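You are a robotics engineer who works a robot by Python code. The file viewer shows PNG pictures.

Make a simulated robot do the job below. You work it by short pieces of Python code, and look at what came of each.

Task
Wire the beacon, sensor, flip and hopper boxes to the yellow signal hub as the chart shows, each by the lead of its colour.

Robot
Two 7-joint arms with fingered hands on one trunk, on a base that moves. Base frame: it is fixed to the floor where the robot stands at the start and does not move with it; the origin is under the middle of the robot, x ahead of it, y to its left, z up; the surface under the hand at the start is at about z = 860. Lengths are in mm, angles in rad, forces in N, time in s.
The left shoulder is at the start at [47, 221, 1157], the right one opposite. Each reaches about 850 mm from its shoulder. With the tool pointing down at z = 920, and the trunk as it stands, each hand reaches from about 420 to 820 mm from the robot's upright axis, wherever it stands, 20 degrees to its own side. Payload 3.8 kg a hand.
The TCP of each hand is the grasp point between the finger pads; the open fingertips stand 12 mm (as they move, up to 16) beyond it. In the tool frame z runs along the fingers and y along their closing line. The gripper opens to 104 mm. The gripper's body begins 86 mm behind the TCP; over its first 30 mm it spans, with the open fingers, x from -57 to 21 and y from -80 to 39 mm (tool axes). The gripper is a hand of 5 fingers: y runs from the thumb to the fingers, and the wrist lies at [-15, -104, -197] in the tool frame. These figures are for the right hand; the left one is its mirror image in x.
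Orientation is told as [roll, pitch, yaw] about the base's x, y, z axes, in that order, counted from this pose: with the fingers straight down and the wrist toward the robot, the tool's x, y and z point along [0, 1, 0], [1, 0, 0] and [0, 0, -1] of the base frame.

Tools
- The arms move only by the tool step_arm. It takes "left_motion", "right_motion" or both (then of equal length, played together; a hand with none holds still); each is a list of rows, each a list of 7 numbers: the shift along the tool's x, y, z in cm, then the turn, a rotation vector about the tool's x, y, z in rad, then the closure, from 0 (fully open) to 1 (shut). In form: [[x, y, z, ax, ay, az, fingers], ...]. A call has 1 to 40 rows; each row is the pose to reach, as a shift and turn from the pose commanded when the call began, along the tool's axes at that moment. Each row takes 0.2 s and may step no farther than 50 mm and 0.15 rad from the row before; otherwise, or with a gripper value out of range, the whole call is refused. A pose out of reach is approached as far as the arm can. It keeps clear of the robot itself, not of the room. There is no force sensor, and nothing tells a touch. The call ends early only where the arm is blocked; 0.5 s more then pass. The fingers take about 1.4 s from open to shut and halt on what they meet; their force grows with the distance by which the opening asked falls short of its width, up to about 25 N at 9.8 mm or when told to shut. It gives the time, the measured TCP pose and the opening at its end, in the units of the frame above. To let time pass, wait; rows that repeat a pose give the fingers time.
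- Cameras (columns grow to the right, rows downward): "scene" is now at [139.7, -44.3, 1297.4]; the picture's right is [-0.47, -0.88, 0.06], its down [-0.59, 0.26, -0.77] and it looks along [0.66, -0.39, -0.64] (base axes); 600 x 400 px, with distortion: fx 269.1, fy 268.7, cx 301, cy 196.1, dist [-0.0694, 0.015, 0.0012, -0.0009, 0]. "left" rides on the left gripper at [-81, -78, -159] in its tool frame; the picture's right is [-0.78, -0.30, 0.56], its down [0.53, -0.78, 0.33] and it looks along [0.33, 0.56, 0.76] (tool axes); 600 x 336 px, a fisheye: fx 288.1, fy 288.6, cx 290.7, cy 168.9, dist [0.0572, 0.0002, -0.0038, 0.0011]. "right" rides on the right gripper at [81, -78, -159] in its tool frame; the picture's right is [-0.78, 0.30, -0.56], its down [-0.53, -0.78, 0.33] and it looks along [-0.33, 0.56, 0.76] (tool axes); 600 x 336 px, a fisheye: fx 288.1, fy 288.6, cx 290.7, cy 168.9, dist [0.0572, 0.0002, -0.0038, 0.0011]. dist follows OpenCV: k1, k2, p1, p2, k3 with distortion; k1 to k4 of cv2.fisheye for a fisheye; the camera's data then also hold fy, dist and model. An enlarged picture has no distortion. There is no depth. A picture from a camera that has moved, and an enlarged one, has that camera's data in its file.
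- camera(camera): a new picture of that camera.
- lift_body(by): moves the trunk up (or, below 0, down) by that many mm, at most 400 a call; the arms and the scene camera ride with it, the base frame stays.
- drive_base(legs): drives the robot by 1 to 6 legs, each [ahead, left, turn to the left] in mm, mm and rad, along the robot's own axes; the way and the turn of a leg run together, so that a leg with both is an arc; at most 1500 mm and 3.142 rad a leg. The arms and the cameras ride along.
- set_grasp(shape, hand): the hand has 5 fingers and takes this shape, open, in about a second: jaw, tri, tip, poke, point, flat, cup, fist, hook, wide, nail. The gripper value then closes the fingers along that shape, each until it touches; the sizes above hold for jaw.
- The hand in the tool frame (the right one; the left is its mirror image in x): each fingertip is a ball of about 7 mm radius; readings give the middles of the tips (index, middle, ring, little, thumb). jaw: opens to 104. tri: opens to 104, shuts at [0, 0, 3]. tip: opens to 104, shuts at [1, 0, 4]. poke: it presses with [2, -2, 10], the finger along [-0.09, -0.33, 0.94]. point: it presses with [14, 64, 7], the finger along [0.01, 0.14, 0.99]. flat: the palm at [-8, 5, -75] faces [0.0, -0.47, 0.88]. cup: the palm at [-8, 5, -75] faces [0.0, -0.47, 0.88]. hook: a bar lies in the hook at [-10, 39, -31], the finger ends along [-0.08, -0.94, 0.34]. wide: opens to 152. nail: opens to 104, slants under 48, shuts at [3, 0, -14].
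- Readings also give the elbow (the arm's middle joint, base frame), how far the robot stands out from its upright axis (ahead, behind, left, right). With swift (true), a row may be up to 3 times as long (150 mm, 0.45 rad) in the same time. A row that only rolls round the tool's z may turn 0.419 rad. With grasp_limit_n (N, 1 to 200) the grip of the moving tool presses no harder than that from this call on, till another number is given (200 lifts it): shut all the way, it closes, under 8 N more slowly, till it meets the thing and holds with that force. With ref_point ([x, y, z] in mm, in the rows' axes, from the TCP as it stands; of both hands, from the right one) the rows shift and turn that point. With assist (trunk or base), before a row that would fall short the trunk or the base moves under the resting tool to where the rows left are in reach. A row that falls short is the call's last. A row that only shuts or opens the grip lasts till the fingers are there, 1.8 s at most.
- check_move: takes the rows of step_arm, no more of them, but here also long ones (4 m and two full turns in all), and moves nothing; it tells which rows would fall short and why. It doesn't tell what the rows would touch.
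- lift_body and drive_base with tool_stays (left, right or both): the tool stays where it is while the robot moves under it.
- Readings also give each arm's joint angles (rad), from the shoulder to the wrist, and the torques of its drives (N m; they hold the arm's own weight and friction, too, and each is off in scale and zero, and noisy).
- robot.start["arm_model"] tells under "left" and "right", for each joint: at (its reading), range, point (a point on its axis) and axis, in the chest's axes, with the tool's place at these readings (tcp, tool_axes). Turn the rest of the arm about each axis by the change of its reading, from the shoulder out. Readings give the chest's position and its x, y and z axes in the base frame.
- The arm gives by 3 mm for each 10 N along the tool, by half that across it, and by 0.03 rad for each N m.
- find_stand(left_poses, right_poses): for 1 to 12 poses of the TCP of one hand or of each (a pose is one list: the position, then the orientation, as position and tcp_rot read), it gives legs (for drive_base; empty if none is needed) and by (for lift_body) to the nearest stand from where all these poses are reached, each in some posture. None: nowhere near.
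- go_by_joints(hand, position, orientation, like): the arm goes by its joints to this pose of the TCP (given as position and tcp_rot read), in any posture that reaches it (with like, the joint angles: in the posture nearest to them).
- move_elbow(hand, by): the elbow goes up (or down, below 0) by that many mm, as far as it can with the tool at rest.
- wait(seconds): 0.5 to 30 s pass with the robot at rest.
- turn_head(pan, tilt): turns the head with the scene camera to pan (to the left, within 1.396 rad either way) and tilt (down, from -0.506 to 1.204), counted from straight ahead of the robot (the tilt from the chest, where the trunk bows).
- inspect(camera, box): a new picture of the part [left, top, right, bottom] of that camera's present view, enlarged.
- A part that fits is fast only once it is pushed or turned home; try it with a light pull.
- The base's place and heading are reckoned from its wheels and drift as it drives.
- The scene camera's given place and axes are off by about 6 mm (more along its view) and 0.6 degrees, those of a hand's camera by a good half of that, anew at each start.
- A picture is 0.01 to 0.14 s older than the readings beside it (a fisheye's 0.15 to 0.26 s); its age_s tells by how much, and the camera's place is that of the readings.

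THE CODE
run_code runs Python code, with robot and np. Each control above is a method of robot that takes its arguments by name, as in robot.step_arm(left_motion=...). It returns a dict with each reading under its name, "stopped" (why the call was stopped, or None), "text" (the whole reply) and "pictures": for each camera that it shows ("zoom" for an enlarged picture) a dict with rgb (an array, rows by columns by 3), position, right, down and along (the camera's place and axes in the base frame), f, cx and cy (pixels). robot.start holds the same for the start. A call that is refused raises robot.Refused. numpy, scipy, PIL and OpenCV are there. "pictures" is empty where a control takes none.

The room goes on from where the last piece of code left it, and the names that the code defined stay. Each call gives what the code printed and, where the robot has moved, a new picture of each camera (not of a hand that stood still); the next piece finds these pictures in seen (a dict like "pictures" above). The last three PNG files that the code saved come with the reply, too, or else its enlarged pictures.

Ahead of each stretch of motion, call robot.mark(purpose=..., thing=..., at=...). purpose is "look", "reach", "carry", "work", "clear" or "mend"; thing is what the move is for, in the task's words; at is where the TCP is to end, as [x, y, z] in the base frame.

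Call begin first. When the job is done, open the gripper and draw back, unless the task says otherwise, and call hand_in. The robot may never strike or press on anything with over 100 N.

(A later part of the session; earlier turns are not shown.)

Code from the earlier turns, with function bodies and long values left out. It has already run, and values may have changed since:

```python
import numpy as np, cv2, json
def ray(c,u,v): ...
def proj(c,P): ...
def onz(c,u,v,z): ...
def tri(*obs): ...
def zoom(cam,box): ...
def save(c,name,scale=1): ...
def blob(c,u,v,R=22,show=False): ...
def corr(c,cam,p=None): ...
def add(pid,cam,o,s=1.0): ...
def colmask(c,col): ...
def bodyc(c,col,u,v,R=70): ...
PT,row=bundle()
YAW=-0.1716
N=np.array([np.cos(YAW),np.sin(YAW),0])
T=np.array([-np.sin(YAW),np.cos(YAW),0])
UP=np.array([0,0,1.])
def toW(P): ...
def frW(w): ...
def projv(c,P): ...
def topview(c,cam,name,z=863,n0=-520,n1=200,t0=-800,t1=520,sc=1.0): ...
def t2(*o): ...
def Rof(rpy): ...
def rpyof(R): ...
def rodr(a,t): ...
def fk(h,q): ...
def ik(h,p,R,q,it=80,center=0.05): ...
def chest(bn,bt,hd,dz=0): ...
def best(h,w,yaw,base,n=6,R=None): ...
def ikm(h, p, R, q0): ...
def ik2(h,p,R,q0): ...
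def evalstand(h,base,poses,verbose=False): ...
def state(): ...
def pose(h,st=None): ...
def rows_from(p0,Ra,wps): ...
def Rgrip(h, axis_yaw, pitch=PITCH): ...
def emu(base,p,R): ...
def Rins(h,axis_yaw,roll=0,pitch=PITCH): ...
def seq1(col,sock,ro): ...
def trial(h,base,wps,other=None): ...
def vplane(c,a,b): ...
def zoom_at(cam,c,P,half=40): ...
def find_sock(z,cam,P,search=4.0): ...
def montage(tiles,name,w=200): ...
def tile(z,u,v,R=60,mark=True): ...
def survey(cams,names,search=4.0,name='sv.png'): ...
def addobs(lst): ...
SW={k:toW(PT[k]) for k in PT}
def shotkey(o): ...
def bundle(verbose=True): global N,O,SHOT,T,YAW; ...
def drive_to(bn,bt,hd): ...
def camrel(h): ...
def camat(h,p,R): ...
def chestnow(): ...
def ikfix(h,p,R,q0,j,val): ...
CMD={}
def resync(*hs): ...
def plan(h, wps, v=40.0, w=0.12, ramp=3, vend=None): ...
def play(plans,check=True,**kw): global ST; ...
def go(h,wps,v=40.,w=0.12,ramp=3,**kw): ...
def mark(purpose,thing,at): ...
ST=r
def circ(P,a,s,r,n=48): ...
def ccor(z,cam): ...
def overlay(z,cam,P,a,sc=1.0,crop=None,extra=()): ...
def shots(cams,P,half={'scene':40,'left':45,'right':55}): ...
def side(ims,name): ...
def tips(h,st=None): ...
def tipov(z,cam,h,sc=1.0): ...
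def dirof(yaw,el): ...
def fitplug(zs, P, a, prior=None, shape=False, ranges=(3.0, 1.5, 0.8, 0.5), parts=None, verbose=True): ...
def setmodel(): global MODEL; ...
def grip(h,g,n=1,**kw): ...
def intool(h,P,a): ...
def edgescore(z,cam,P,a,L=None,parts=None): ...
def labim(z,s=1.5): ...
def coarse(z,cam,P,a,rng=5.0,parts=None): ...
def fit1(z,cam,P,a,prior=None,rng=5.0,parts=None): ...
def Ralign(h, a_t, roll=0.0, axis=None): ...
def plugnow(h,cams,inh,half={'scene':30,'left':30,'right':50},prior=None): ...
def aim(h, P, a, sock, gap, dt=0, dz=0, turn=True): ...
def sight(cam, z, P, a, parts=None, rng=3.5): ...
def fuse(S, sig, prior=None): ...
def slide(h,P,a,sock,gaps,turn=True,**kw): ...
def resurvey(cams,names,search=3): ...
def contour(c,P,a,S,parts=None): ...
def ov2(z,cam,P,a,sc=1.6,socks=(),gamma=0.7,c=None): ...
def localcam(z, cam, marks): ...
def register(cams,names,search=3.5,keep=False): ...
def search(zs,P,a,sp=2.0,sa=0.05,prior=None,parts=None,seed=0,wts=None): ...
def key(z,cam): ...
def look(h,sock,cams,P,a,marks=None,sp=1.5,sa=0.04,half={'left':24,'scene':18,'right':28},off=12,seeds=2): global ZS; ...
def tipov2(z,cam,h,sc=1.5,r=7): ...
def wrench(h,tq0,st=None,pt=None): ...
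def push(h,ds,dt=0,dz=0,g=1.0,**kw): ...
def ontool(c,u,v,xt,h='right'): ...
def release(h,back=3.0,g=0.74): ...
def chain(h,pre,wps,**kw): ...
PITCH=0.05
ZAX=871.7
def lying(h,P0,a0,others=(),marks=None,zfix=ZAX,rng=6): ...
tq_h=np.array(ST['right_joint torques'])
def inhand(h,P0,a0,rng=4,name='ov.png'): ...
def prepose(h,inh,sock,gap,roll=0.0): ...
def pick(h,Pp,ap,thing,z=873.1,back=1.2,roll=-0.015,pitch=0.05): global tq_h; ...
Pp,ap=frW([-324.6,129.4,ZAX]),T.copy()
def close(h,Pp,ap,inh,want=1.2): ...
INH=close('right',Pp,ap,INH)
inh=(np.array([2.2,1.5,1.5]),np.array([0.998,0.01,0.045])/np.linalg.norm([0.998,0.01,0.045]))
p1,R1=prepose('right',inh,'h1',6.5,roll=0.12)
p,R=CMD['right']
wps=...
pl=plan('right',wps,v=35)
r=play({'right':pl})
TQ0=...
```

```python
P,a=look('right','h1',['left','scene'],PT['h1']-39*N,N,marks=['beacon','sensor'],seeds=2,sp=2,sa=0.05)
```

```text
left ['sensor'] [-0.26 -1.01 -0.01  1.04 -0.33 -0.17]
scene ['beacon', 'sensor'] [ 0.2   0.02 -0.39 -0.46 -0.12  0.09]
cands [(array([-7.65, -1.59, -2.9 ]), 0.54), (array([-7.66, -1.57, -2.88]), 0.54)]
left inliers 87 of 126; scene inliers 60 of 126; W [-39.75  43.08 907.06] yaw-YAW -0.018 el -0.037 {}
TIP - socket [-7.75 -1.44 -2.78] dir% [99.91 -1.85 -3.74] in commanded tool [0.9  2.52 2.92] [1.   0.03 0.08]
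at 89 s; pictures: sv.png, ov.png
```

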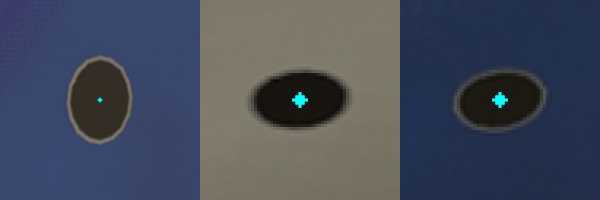

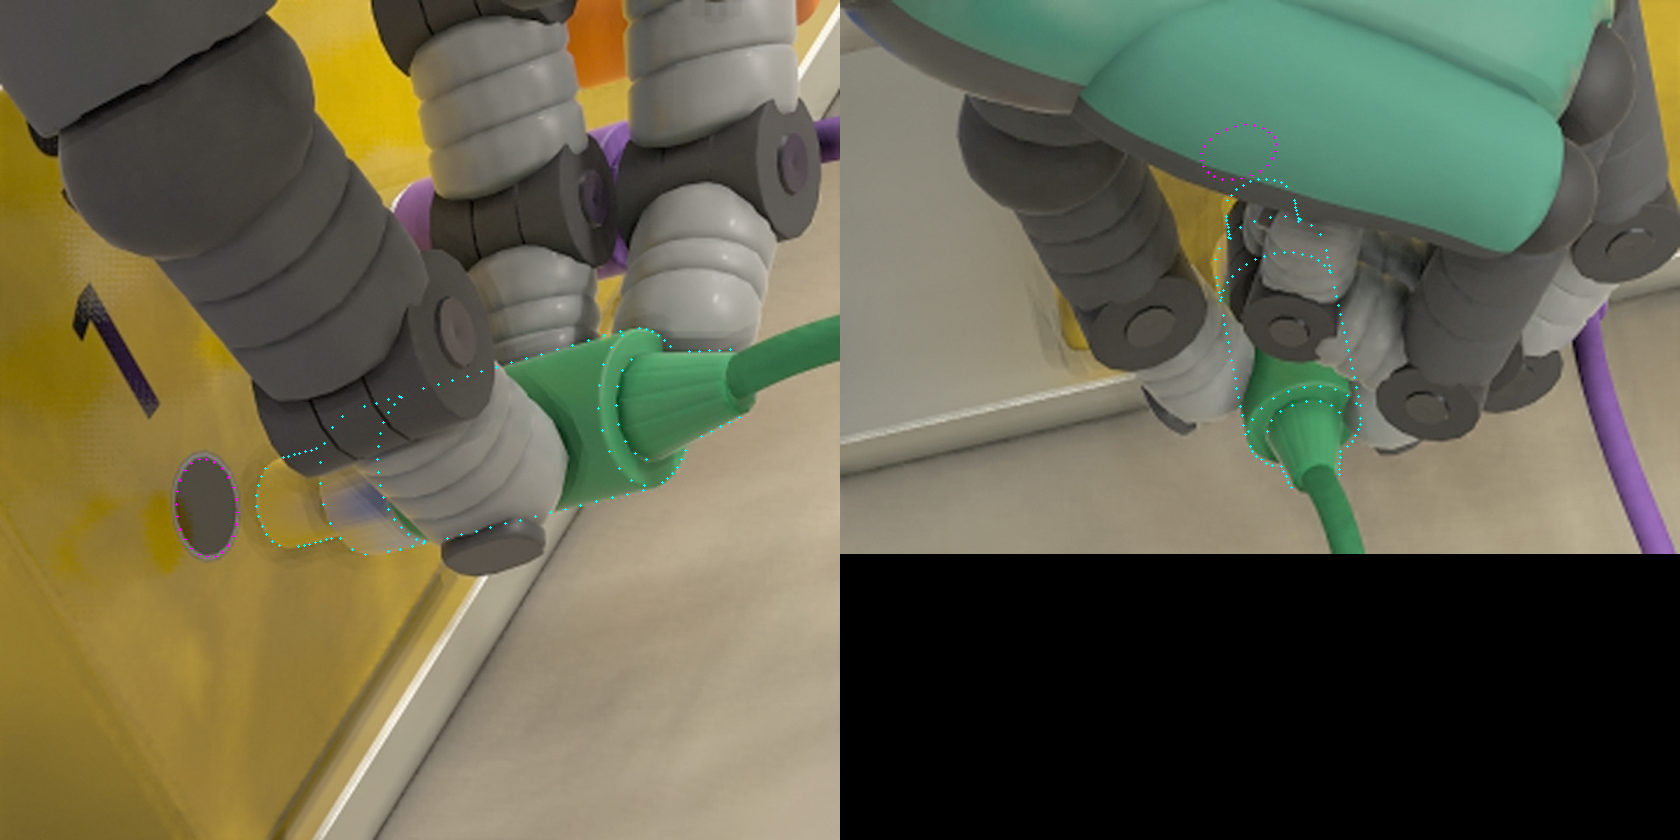

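```python
r=slide('right',P,a,'h1',[5.5,3.2,1.6],turn=0.7,dz=0.6);print(r['t'])
```

```text
right rows 3 at W [-33.58  46.33 911.1 ] err W [ 1.21  0.09 -1.63] rot err [-0.0006, -0.0014, -0.0027] width 15.9 elbow [-296.28  -95.65 1206.4 ]
   q [ 1.24  0.24 -1.54  0.9   0.94 -1.68  2.46] tq [17.61 -0.63  5.93  1.97 -0.61 -0.25  0.01]
90.3
at 90 s; pictures: scene, right
```

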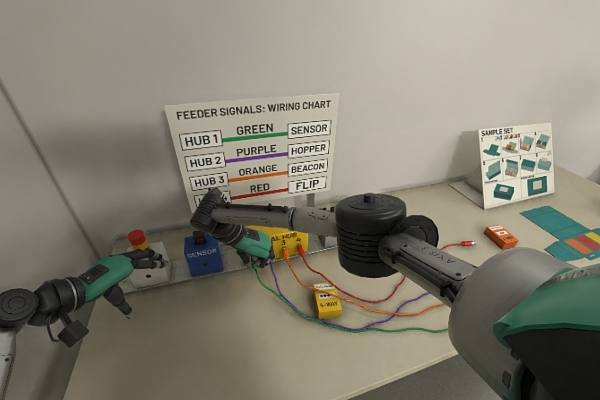

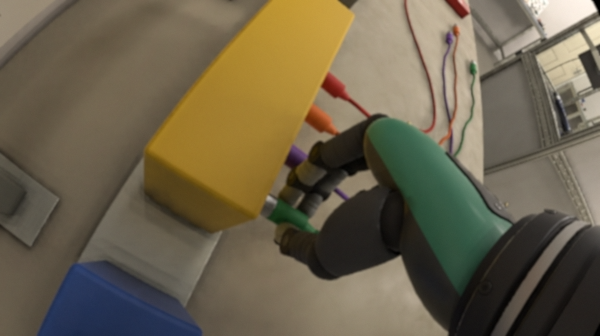

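```python
P,a=look('right','h1',['left','scene'],PT['h1']-33.5*N,N,marks=['beacon','sensor'],seeds=1,sp=1.2,sa=0.03)
```

```text
left ['sensor'] [-0.22 -1.29 -0.02  1.2  -0.28 -0.19]
scene ['beacon', 'sensor'] [ 0.19  0.03 -0.38 -0.45 -0.13 -0.01]
cands [(array([0.12, 0.49, 1.69]), 0.569)]
left inliers 84 of 126; scene inliers 75 of 126; W [-32.04  44.5  910.5 ] yaw-YAW -0.004 el -0.005 {}
TIP - socket [-0.02  0.44  1.69] dir% [100.    -0.4   -0.53] in commanded tool [2.55 2.07 2.18] [1.   0.03 0.07]
at 90 s; pictures: sv.png, ov.png
```

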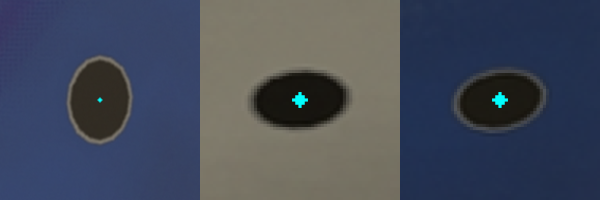

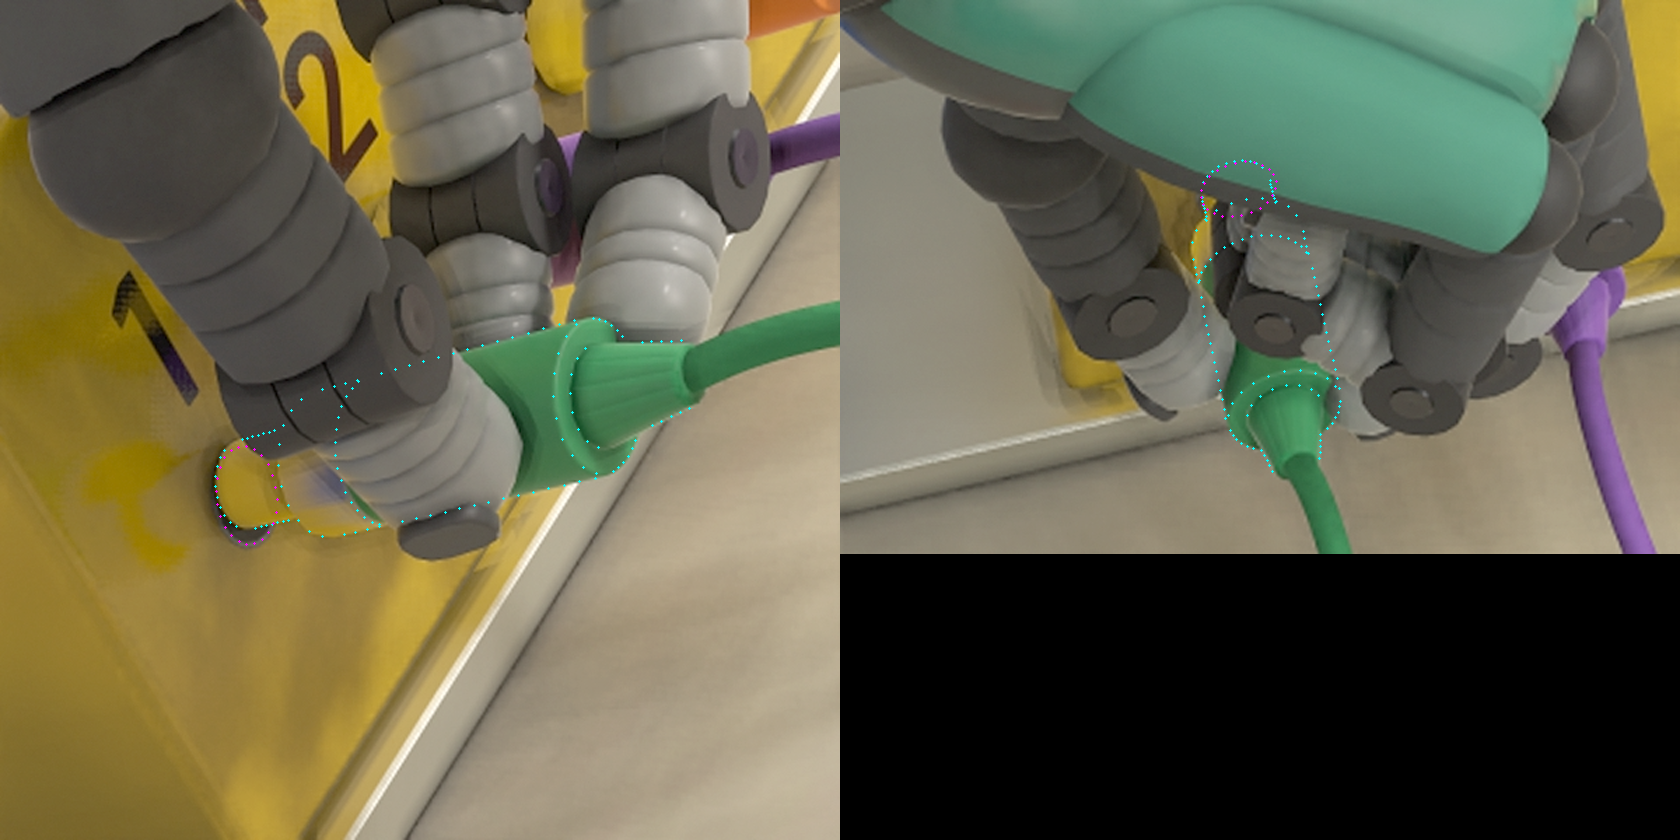

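```python
r=push('right',[0,0],dt=-0.4,dz=-1.25);print(r['t'])
P,a=look('right','h1',['left','scene'],PT['h1']-32*N,a,marks=['beacon','sensor'],seeds=1,sp=1.0,sa=0.02)
e=toW(P+32*a)-SW['h1']-[0,0,0.25]
if abs(e[1])<0.7 and -0.7<e[2]<0.9:
    mark('work','push the green plug into hub socket 1',CMD['right'][0]+19*N)
    d=3.8-e[0];r=push('right',[d*.15,d*.4,d*.7,d],dt=-e[1],dz=0.3-e[2]);print(r['t'],wrench('right',TQ0)[0])
    P,a=look('right','h1',['left','scene'],PT['h1']-29.5*N,a,marks=['beacon','sensor'],seeds=1,sp=1.3,sa=0.025)
```

```text
right rows 2 at W [-33.26  45.68 909.  ] err W [ 1.53 -0.17 -2.48] rot err [-0.0006, -0.0014, -0.0037] width 15.9 elbow [-291.96  -93.68 1204.3 ]
   q [ 1.24  0.24 -1.54  0.89  0.94 -1.68  2.46] tq [17.11 -0.73  5.94  1.76 -0.68 -0.19  0.01]
91.0
left ['sensor'] [-0.31 -1.19 -0.01  1.15 -0.39 -0.19]
scene ['beacon', 'sensor'] [ 0.18  0.04 -0.32 -0.47 -0.07  0.06]
cands [(array([ 1.57, -0.92, -0.3 ]), 0.528)]
left inliers 86 of 126; scene inliers 59 of 126; W [-30.59  43.53 909.16] yaw-YAW -0.016 el -0.025 {}
TIP - socket [ 1.42 -0.93 -0.28] dir% [99.96 -1.63 -2.5 ] in commanded tool [3.98 2.68 2.3 ] [0.99 0.05 0.09]
at 91 s; pictures: scene, sv.png, ov.png
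```

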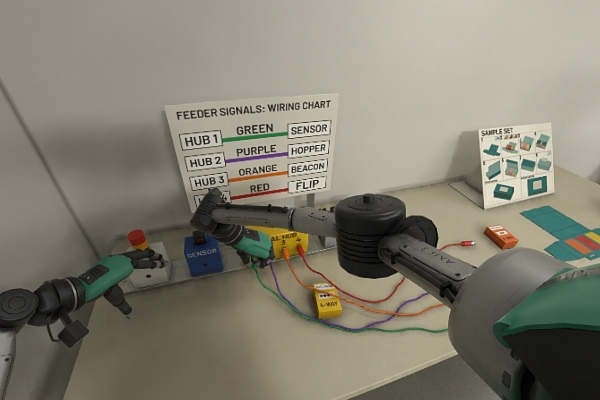

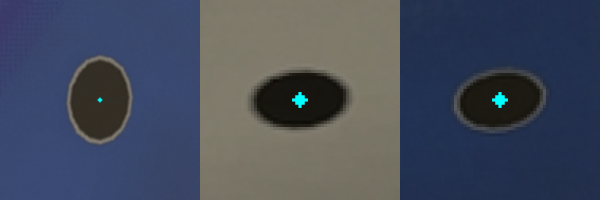

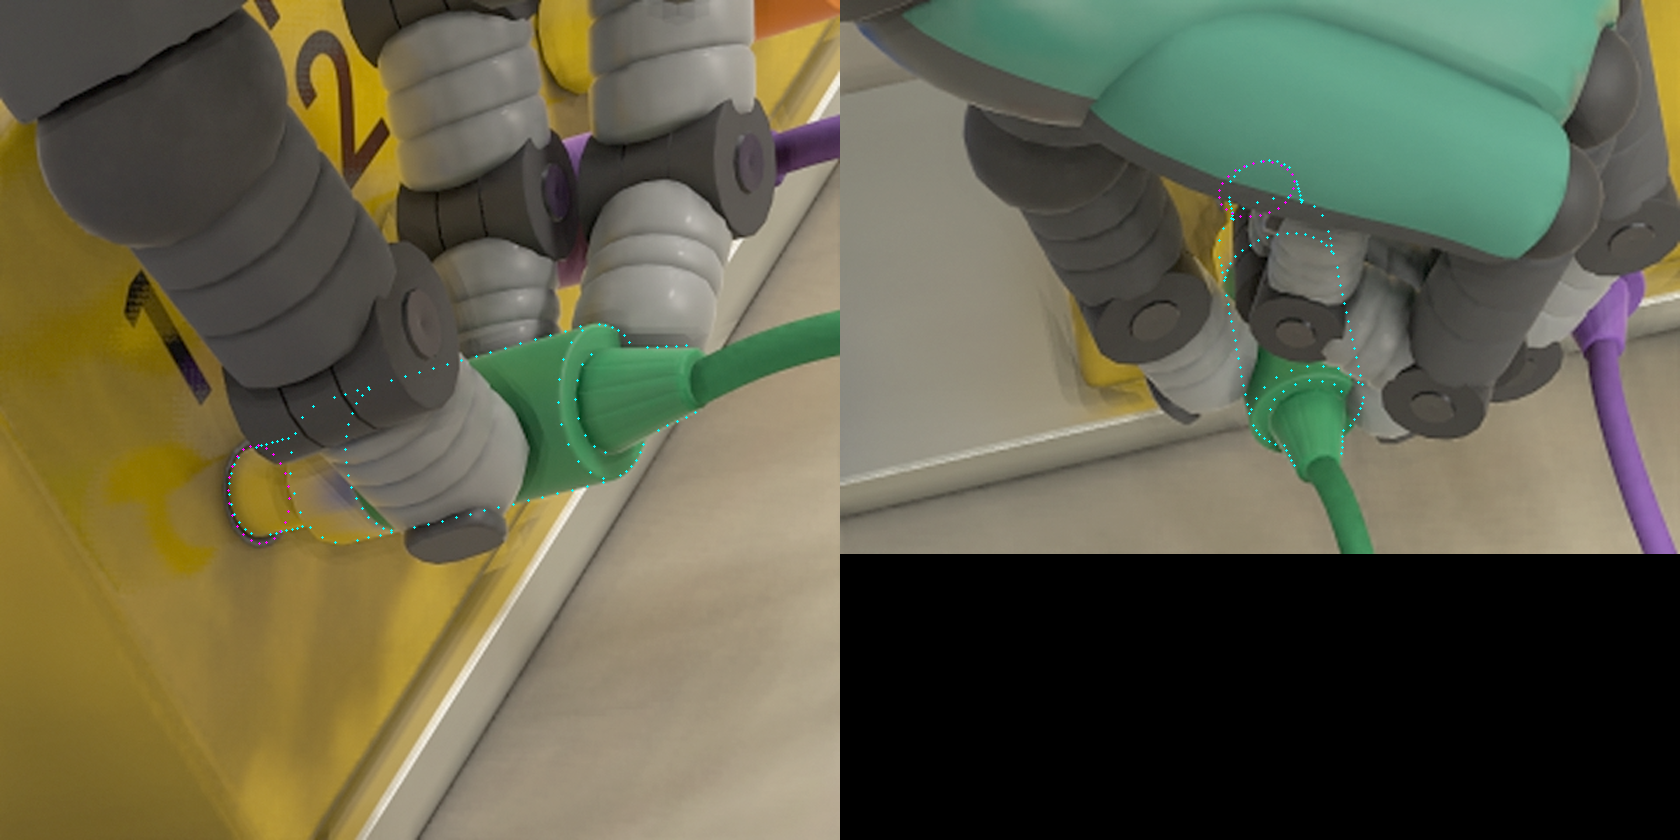

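```python
mark('work','push the green plug into hub socket 1',CMD['right'][0]+19*N)
r=push('right',[0.5,1.7,3.2],dt=0.3,dz=0.3);print(r['t'],wrench('right',TQ0)[0])
P,a=look('right','h1',['left','scene'],PT['h1']-29.5*N,N,marks=['beacon','sensor'],seeds=2,sp=1.0,sa=0.025)
```

```text
right rows 3 at W [-31.72  46.15 910.3 ] err W [-0.13  0.   -1.48] rot err [-0.0036, 0.0015, -0.0023] width 15.8 elbow [-291.65  -95.45 1206.2 ]
   q [ 1.24  0.23 -1.54  0.87  0.94 -1.68  2.45] tq [18.39 -0.86  6.43  1.46 -0.97  0.17  0.15]
91.9 [2.48 0.58 0.04]
left ['sensor'] [-0.29 -1.12 -0.01  1.11 -0.37 -0.18]
scene ['beacon', 'sensor'] [ 0.24 -0.01 -0.42 -0.4  -0.07  0.11]
cands [(array([2.07, 0.1 , 0.32]), 0.528), (array([2.07, 0.11, 0.31]), 0.528)]
left inliers 85 of 126; scene inliers 54 of 126; W [-30.    43.62 908.39] yaw-YAW 0.009 el 0.015 {}
TIP - socket [ 2.02 -0.02  0.24] dir% [99.98  0.94  1.55] in commanded tool [1.29 2.96 3.16] [1.   0.01 0.06]
at 92 s; pictures: scene, sv.png, ov.png
```

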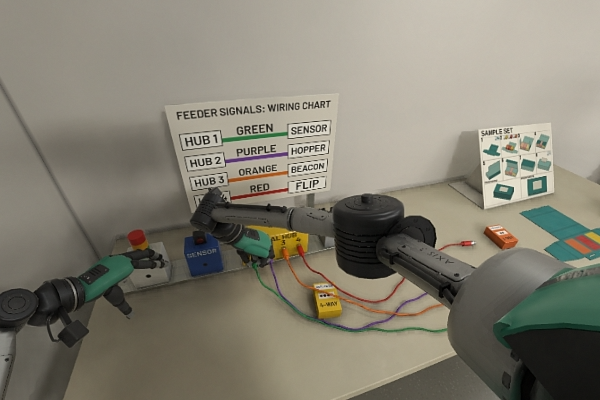

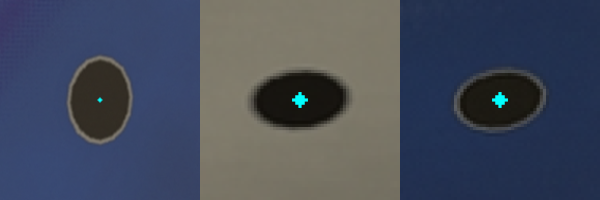

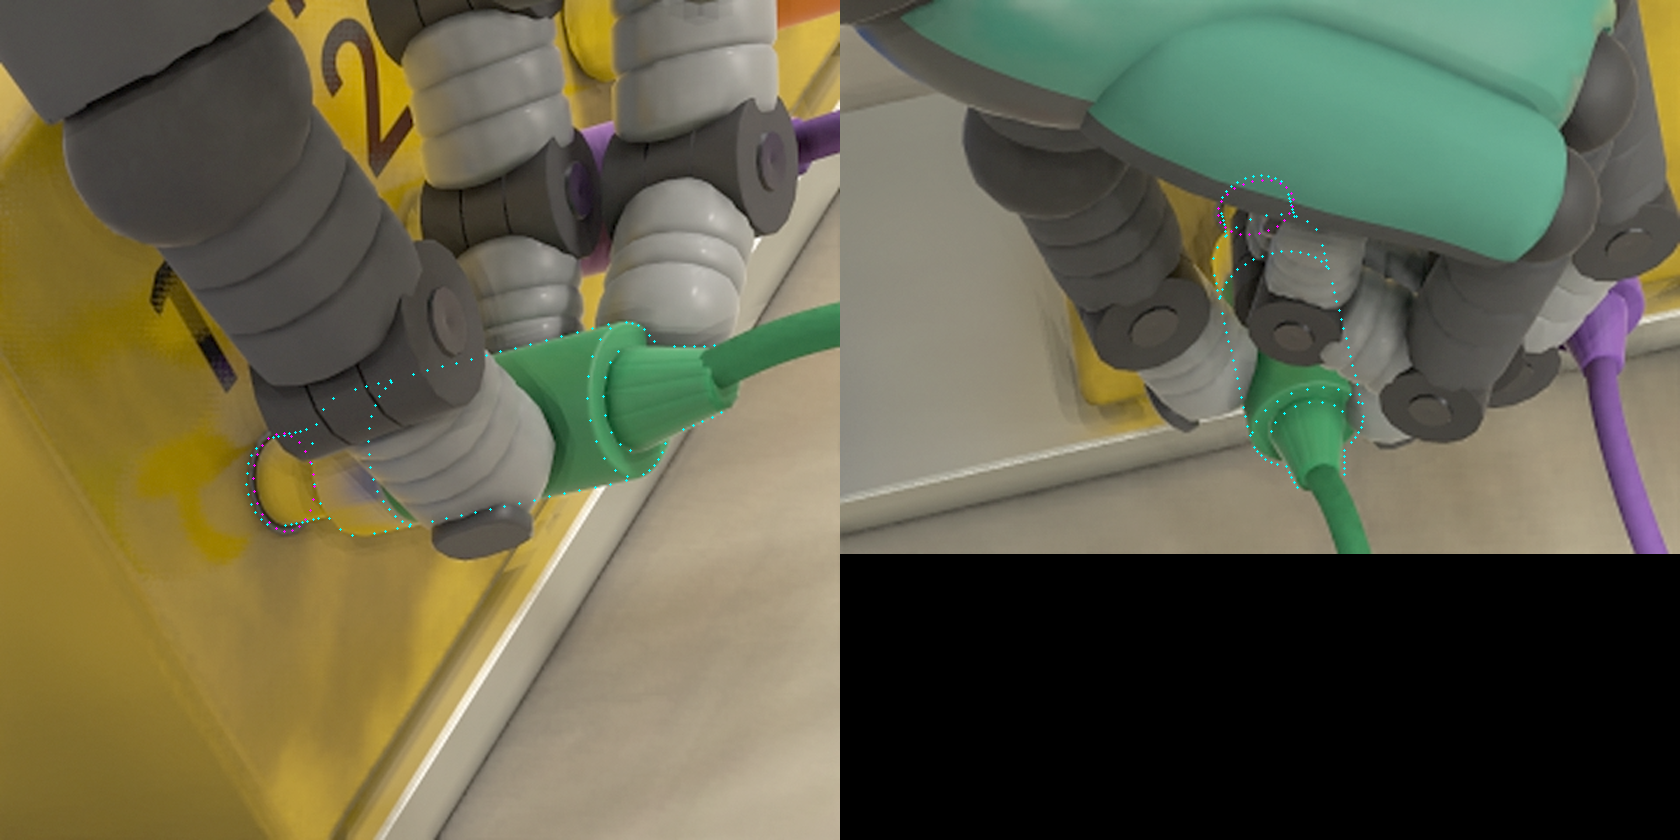

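```python
r=push('right',[3,6,9,12,14.5,16.6],dt=0.7,dz=-0.3);F=wrench('right',TQ0)[0];print(r['t'],r['right_fingertips'],F)
P,a=look('right','h1',['left','scene'],PT['h1']-21.5*N,N,marks=['beacon','sensor'],seeds=2,sp=2.0,sa=0.03)
if toW(P+32*a)[0]>10.6:
    mark('work','light pull on the green plug in hub socket 1',CMD['right'][0]-11.5*N)
    r=push('right',[-4,-8,-11.8],dt=-0.7);print(r['t'],wrench('right',TQ0)[0])
    P,a=look('right','h1',['left','scene'],P,a,marks=['beacon','sensor'],seeds=1,sp=1.5,sa=0.03)
```

```text
right rows 6 at W [-19.59  45.84 910.9 ] err W [-4.6  -1.   -0.58] rot err [-0.0027, 0.0045, -0.004] width 13.2 elbow [-294.64  -72.62 1205.8 ]
   q [ 1.25  0.16 -1.53  0.74  0.94 -1.65  2.39] tq [21.48 -0.7   6.17  1.54 -1.99  1.93  0.33]
93.3 [[8.2, 13.2, 4.3], [-9.2, 13.0, 3.8], [-24.7, -3.7, -65.8], [-36.9, -6.1, -69.8], [-2.0, -9.2, 1.3]] [11.15  2.78 -1.43]
left ['sensor'] [-1.23 -0.1   0.12  0.12 -1.22 -0.09]
scene ['beacon', 'sensor'] [ 0.24  0.01 -0.43 -0.51 -0.05  0.25]
cands [(array([ 6.16,  0.05, -2.33]), 0.478), (array([ 6.14,  0.06, -2.33]), 0.478)]
left inliers 63 of 126; scene inliers 80 of 126; W [-25.93  44.77 905.99] yaw-YAW -0.020 el 0.014 {}
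TIP - socket [ 6.08  0.18 -2.22] dir% [99.97 -2.05  1.37] in commanded tool [-11.34   2.43   4.42] [1.   0.04 0.05]
at 93 s; pictures: scene, right, sv.png, ov.png
```

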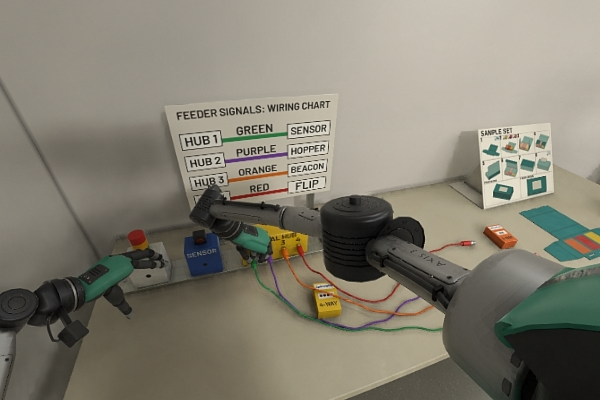

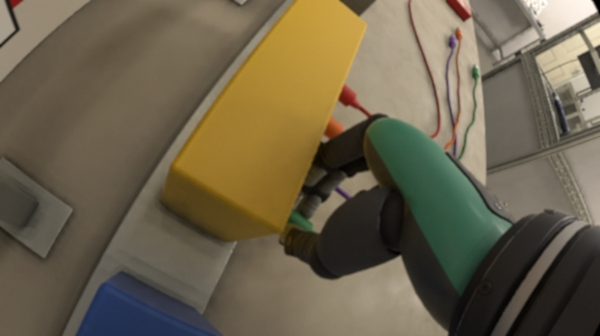

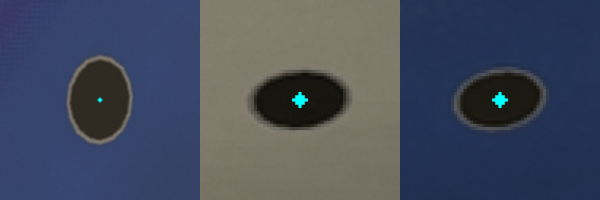

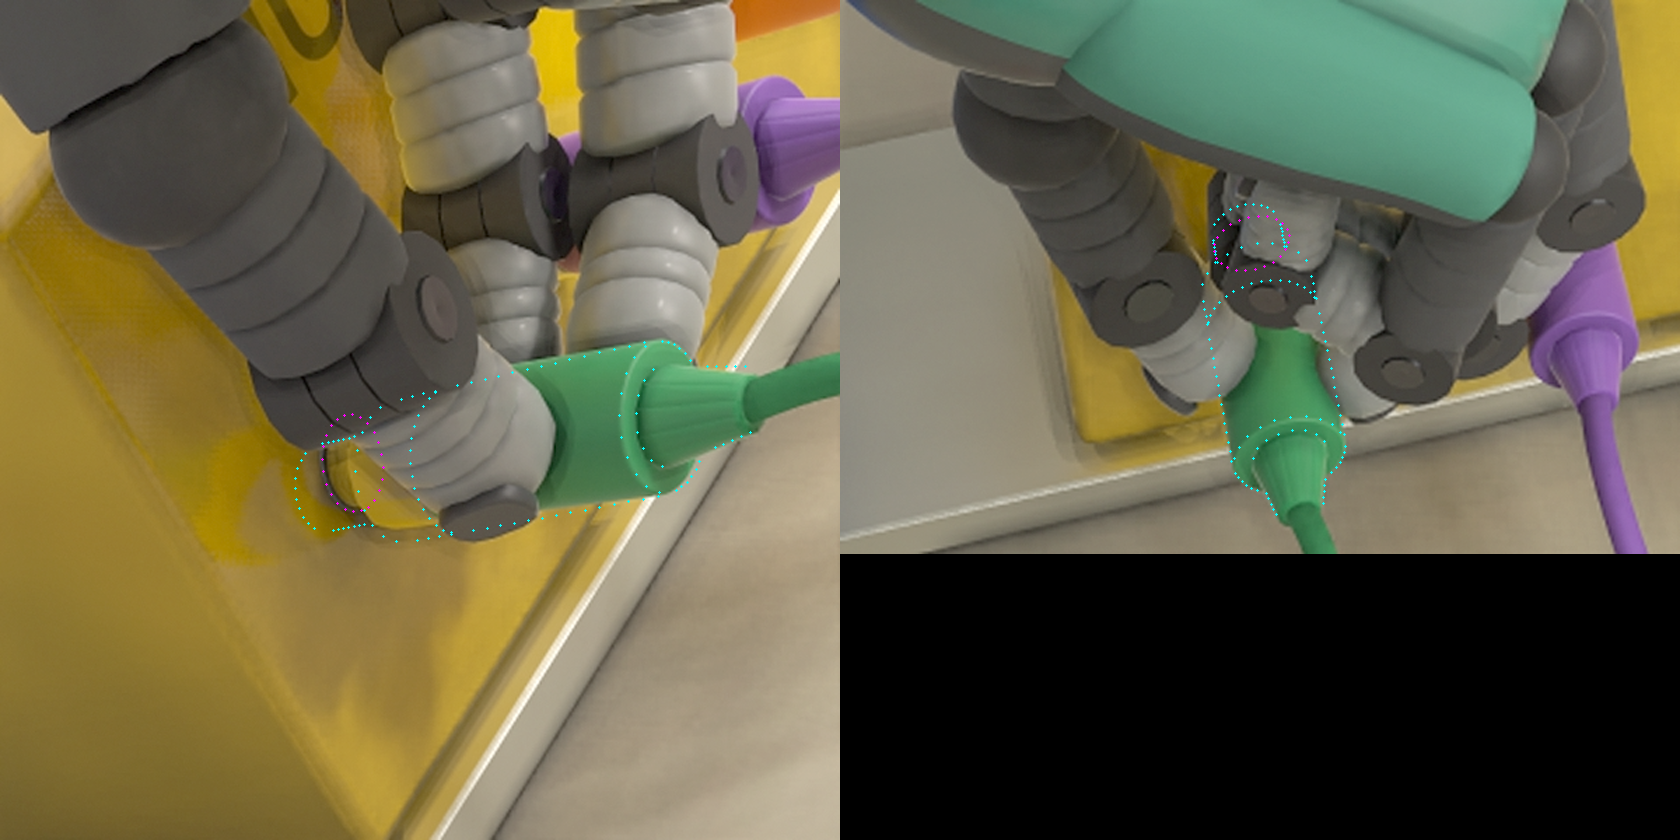

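```python
P,a=look('right','h1',['left','scene'],PT['h1']-26*N-2*UP,dirof(YAW-0.02,0.08),marks=['beacon','sensor'],seeds=2,sp=1.2,sa=0.03)
mark('mend','green lead plug in hub socket 1',CMD['right'][0]-7*N)
r=push('right',[-3.5,-7],dt=-0.7,dz=0.5);print(r['t'],r['right_fingertips'],wrench('right',TQ0)[0])
P,a=look('right','h1',['left','scene'],P,a,marks=['beacon','sensor'],seeds=2,sp=1.5,sa=0.04)
```

```text
left ['sensor'] [-1.23 -0.1   0.12  0.12 -1.21 -0.09]
scene ['beacon', 'sensor'] [ 0.27 -0.   -0.49 -0.51 -0.05  0.26]
cands [(array([6.16, 0.2 , 0.63]), 0.517), (array([6.16, 0.2 , 0.63]), 0.517)]
left inliers 79 of 126; scene inliers 74 of 126; W [-25.77  44.73 906.83] yaw-YAW -0.021 el 0.075 {}
TIP - socket [6.16 0.12 0.59] dir% [99.69 -2.1   7.52] in commanded tool [-11.12   2.38   3.59] [ 1.    0.04 -0.01]
right rows 2 at W [-21.85  45.45 912.  ] err W [ 0.14 -0.7   0.02] rot err [-0.0006, -0.0004, -0.0005] width 13.7 elbow [-293.49  -81.46 1205.5 ]
   q [ 1.25  0.19 -1.53  0.79  0.93 -1.66  2.41] tq [17.71 -0.41  5.82  1.69 -0.98  0.07  0.14]
94.1 [[8.2, 13.2, 4.3], [-9.6, 11.4, 3.5], [-24.7, -3.7, -65.8], [-36.9, -6.1, -69.8], [-0.1, -9.7, 0.9]] [ 2.17  0.03 -0.56]
left ['sensor'] [ 0.09 -0.08 -0.02  0.1   0.12 -0.01]
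scene ['beacon', 'sensor'] [ 0.22  0.03 -0.41 -0.53 -0.08  0.11]
cands [(array([ 6.77, -0.17, -0.11]), 0.553), (array([ 6.77, -0.16, -0.11]), 0.553)]
left inliers 84 of 126; scene inliers 82 of 126; W [-25.26  44.86 906.62] yaw-YAW -0.029 el 0.063 {}
TIP - socket [ 6.69 -0.   -0.02] dir% [99.76 -2.9   6.25] in commanded tool [-3.67  1.83  4.92] [1.   0.05 0.  ]
at 94 s; pictures: scene, sv.png, ov.png
```

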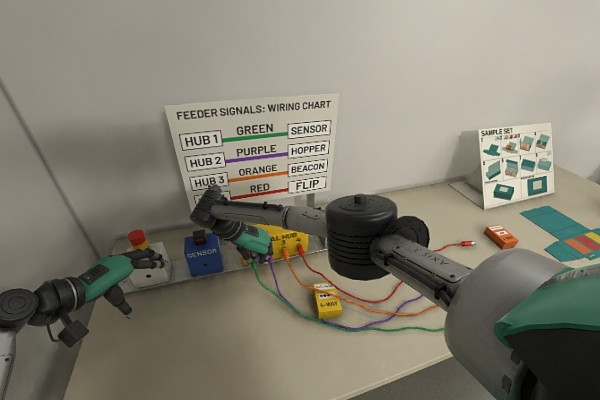

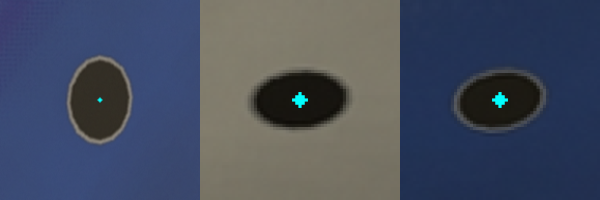

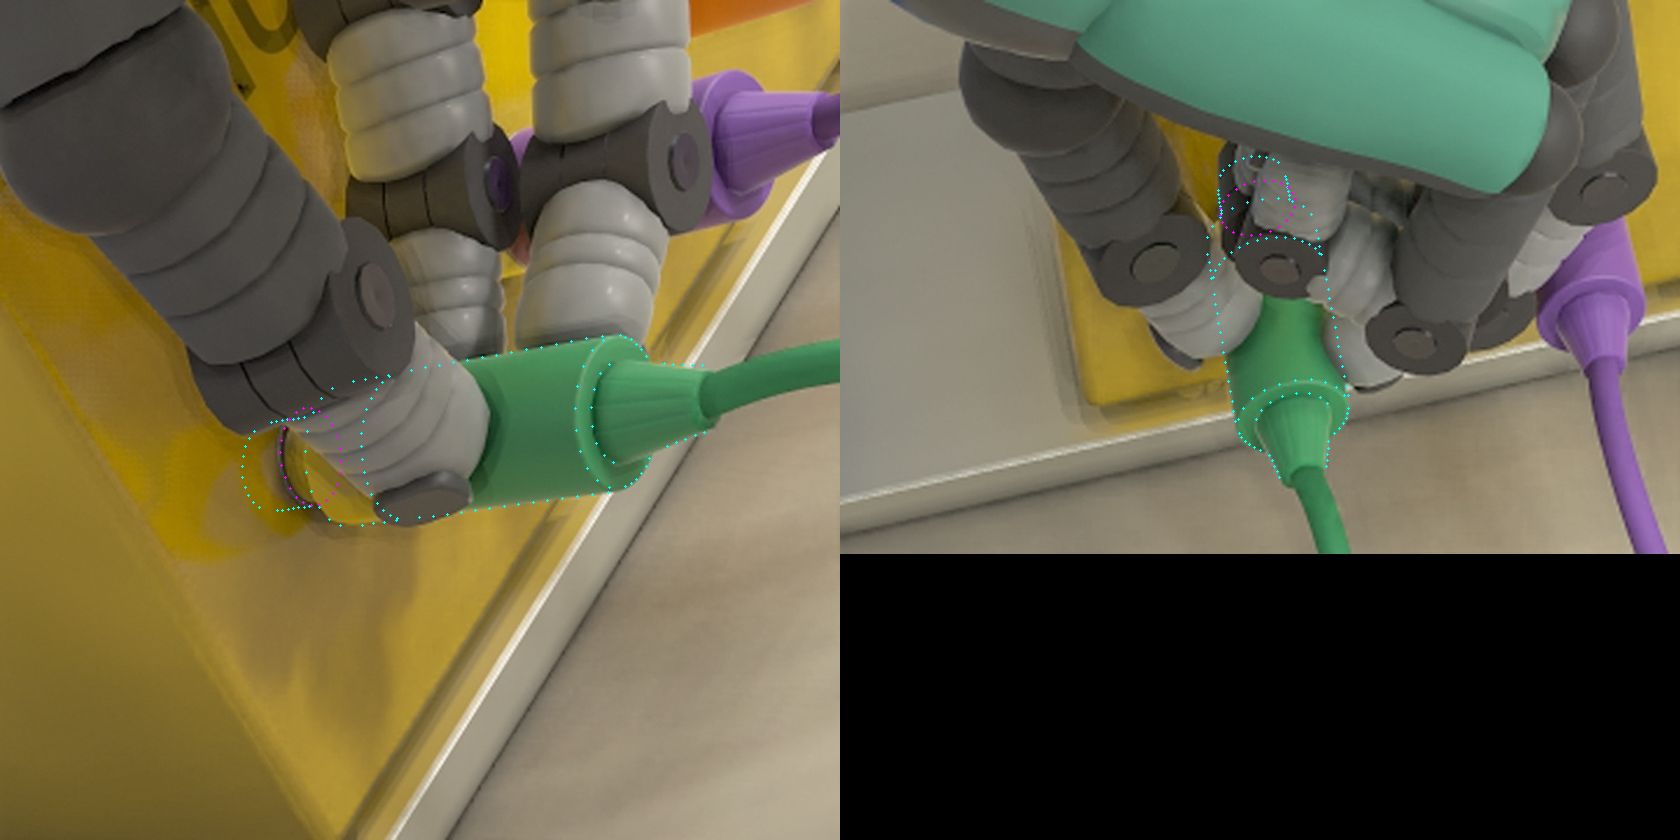

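```python
p,R=CMD['right']
p2=P-1.8*N+1.2*UP-0.4*T
print(toW(p),toW(p2))
mark('mend','green lead plug in hub socket 1',p2)
r=play({'right':[(p-1*N,R,0.9),(p-1.5*N,R,0.79),(p-2*N,R,0.79),((p+p2)/2,R,0.79),(p2,R,0.79),(p2,R,0.82),(p2,R,1),(p2,R,1),(p2,R,1)]},grasp_limit_n=18);print(r['t'],r['right_fingertips'],wrench('right',TQ0)[0])
P,a=look('right','h1',['left','scene'],P,a,marks=['beacon','sensor'],seeds=2,sp=1.5,sa=0.04)
```

```text
[-21.99  46.14 911.98] [-27.06  44.46 907.82]
right rows 9 at W [-24.97  45.3  906.6 ] err W [ 2.08  0.85 -1.22] rot err [-0.0026, -0.0004, -0.0005] width 11.4 elbow [-294.46  -83.46 1203.2 ]
   q [ 1.24  0.21 -1.53  0.82  0.93 -1.66  2.43] tq [17.   -0.6   5.22  1.95 -0.51 -0.39  0.05]
97.7 [[8.6, 13.4, 3.3], [-8.5, 11.9, 4.2], [-25.0, -6.7, -61.3], [-35.8, -7.5, -66.4], [0.4, -13.2, 3.0]] [-0.69 -0.27 -0.7 ]
left ['sensor'] [ 0.06 -0.06 -0.01  0.08  0.08 -0.01]
scene ['beacon', 'sensor'] [ 0.24  0.01 -0.42 -0.45 -0.06  0.11]
cands [(array([ 6.3 , -0.45, -0.22]), 0.518), (array([ 6.3 , -0.45, -0.22]), 0.518)]
left inliers 83 of 126; scene inliers 62 of 126; W [-25.66  43.9  906.48] yaw-YAW -0.011 el 0.066 {}
TIP - socket [ 6.3  -0.37 -0.04] dir% [99.78 -1.08  6.62] in commanded tool [1.29 0.75 1.36] [1.   0.03 0.  ]
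at 98 s; pictures: scene, right, sv.png, ov.png
```

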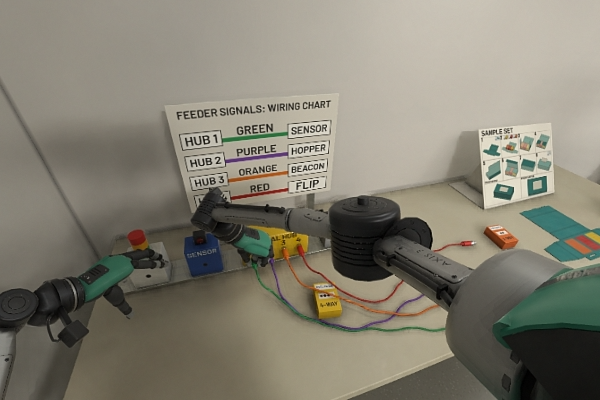

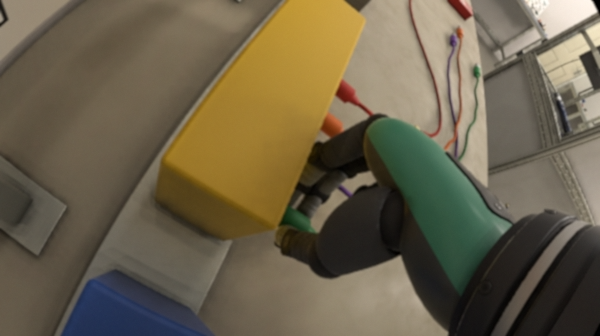

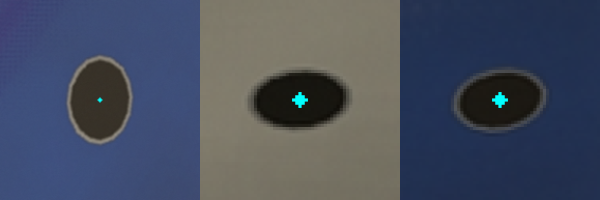

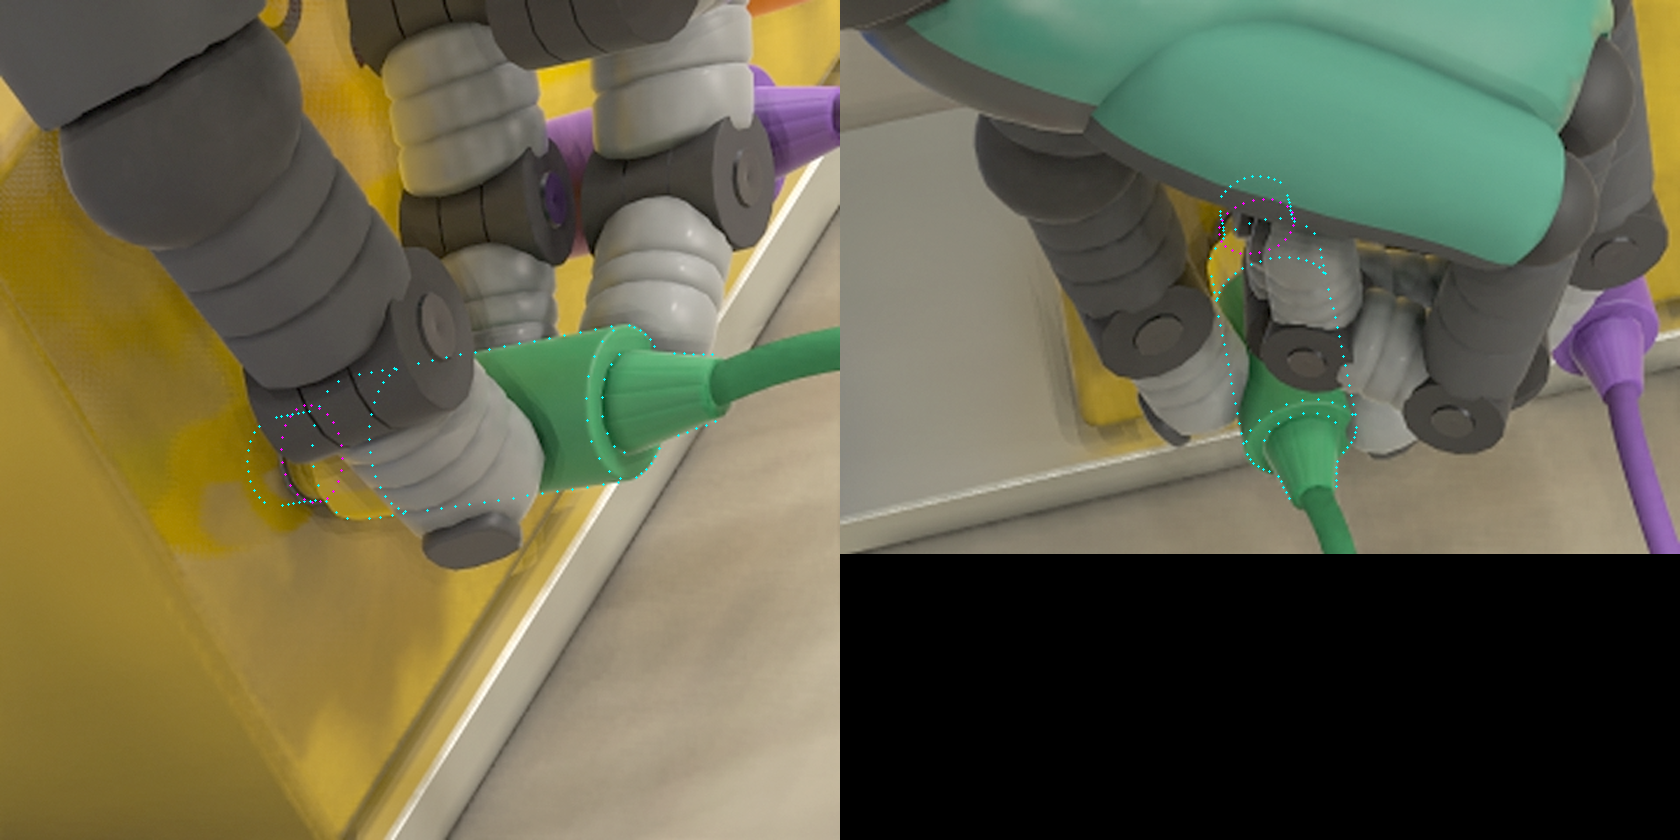

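```python
mark('work','push the green plug home in hub socket 1',CMD['right'][0]+14*N)
r=push('right',[0.5,2,5,8,11,13.8],dt=0.7,dz=2.6);F=wrench('right',TQ0)[0];print(r['t'],r['right_fingertips'],F)
P,a=look('right','h1',['left','scene'],PT['h1']-21.5*N,N,marks=['beacon','sensor'],seeds=2,sp=2.0,sa=0.03)
if toW(P+32*a)[0]>10.6:
    mark('work','light pull on the green plug in hub socket 1',CMD['right'][0]-11.5*N)
    r=push('right',[-4,-8,-11.8],dt=-0.7);print(r['t'],wrench('right',TQ0)[0])
    P,a=look('right','h1',['left','scene'],P,a,marks=['beacon','sensor'],seeds=1,sp=1.5,sa=0.03)
```

```text
right rows 6 at W [-19.06  43.4  907.4 ] err W [-5.8  -1.76 -3.02] rot err [-0.0048, 0.0095, -0.0054] width 10.5 elbow [-295.7   -68.34 1206.3 ]
   q [ 1.24  0.15 -1.52  0.71  0.93 -1.64  2.37] tq [23.96  0.17  6.18  1.01 -2.89  2.66  0.58]
99.4 [[7.5, 11.4, 4.2], [-8.5, 11.9, 4.2], [-24.9, -5.0, -64.8], [-37.0, -6.6, -71.1], [-4.8, -11.9, 2.3]] [16.41  2.43 -0.58]
left ['sensor'] [ 0.35 -0.71 -0.09  0.83  0.46 -0.09]
scene ['beacon', 'sensor'] [ 0.23  0.02 -0.43 -0.54 -0.05  0.29]
cands [(array([ 6.74, -0.64,  0.1 ]), 0.53), (array([ 6.74, -0.64,  0.08]), 0.53)]
left inliers 76 of 126; scene inliers 62 of 126; W [-25.47  42.92 906.92] yaw-YAW 0.017 el 0.056 {}
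TIP - socket [ 6.5  -0.48  0.07] dir% [99.83  1.67  5.59] in commanded tool [-12.47   2.32   2.35] [1.   0.   0.02]
at 99 s; pictures: scene, right, sv.png, ov.png
```

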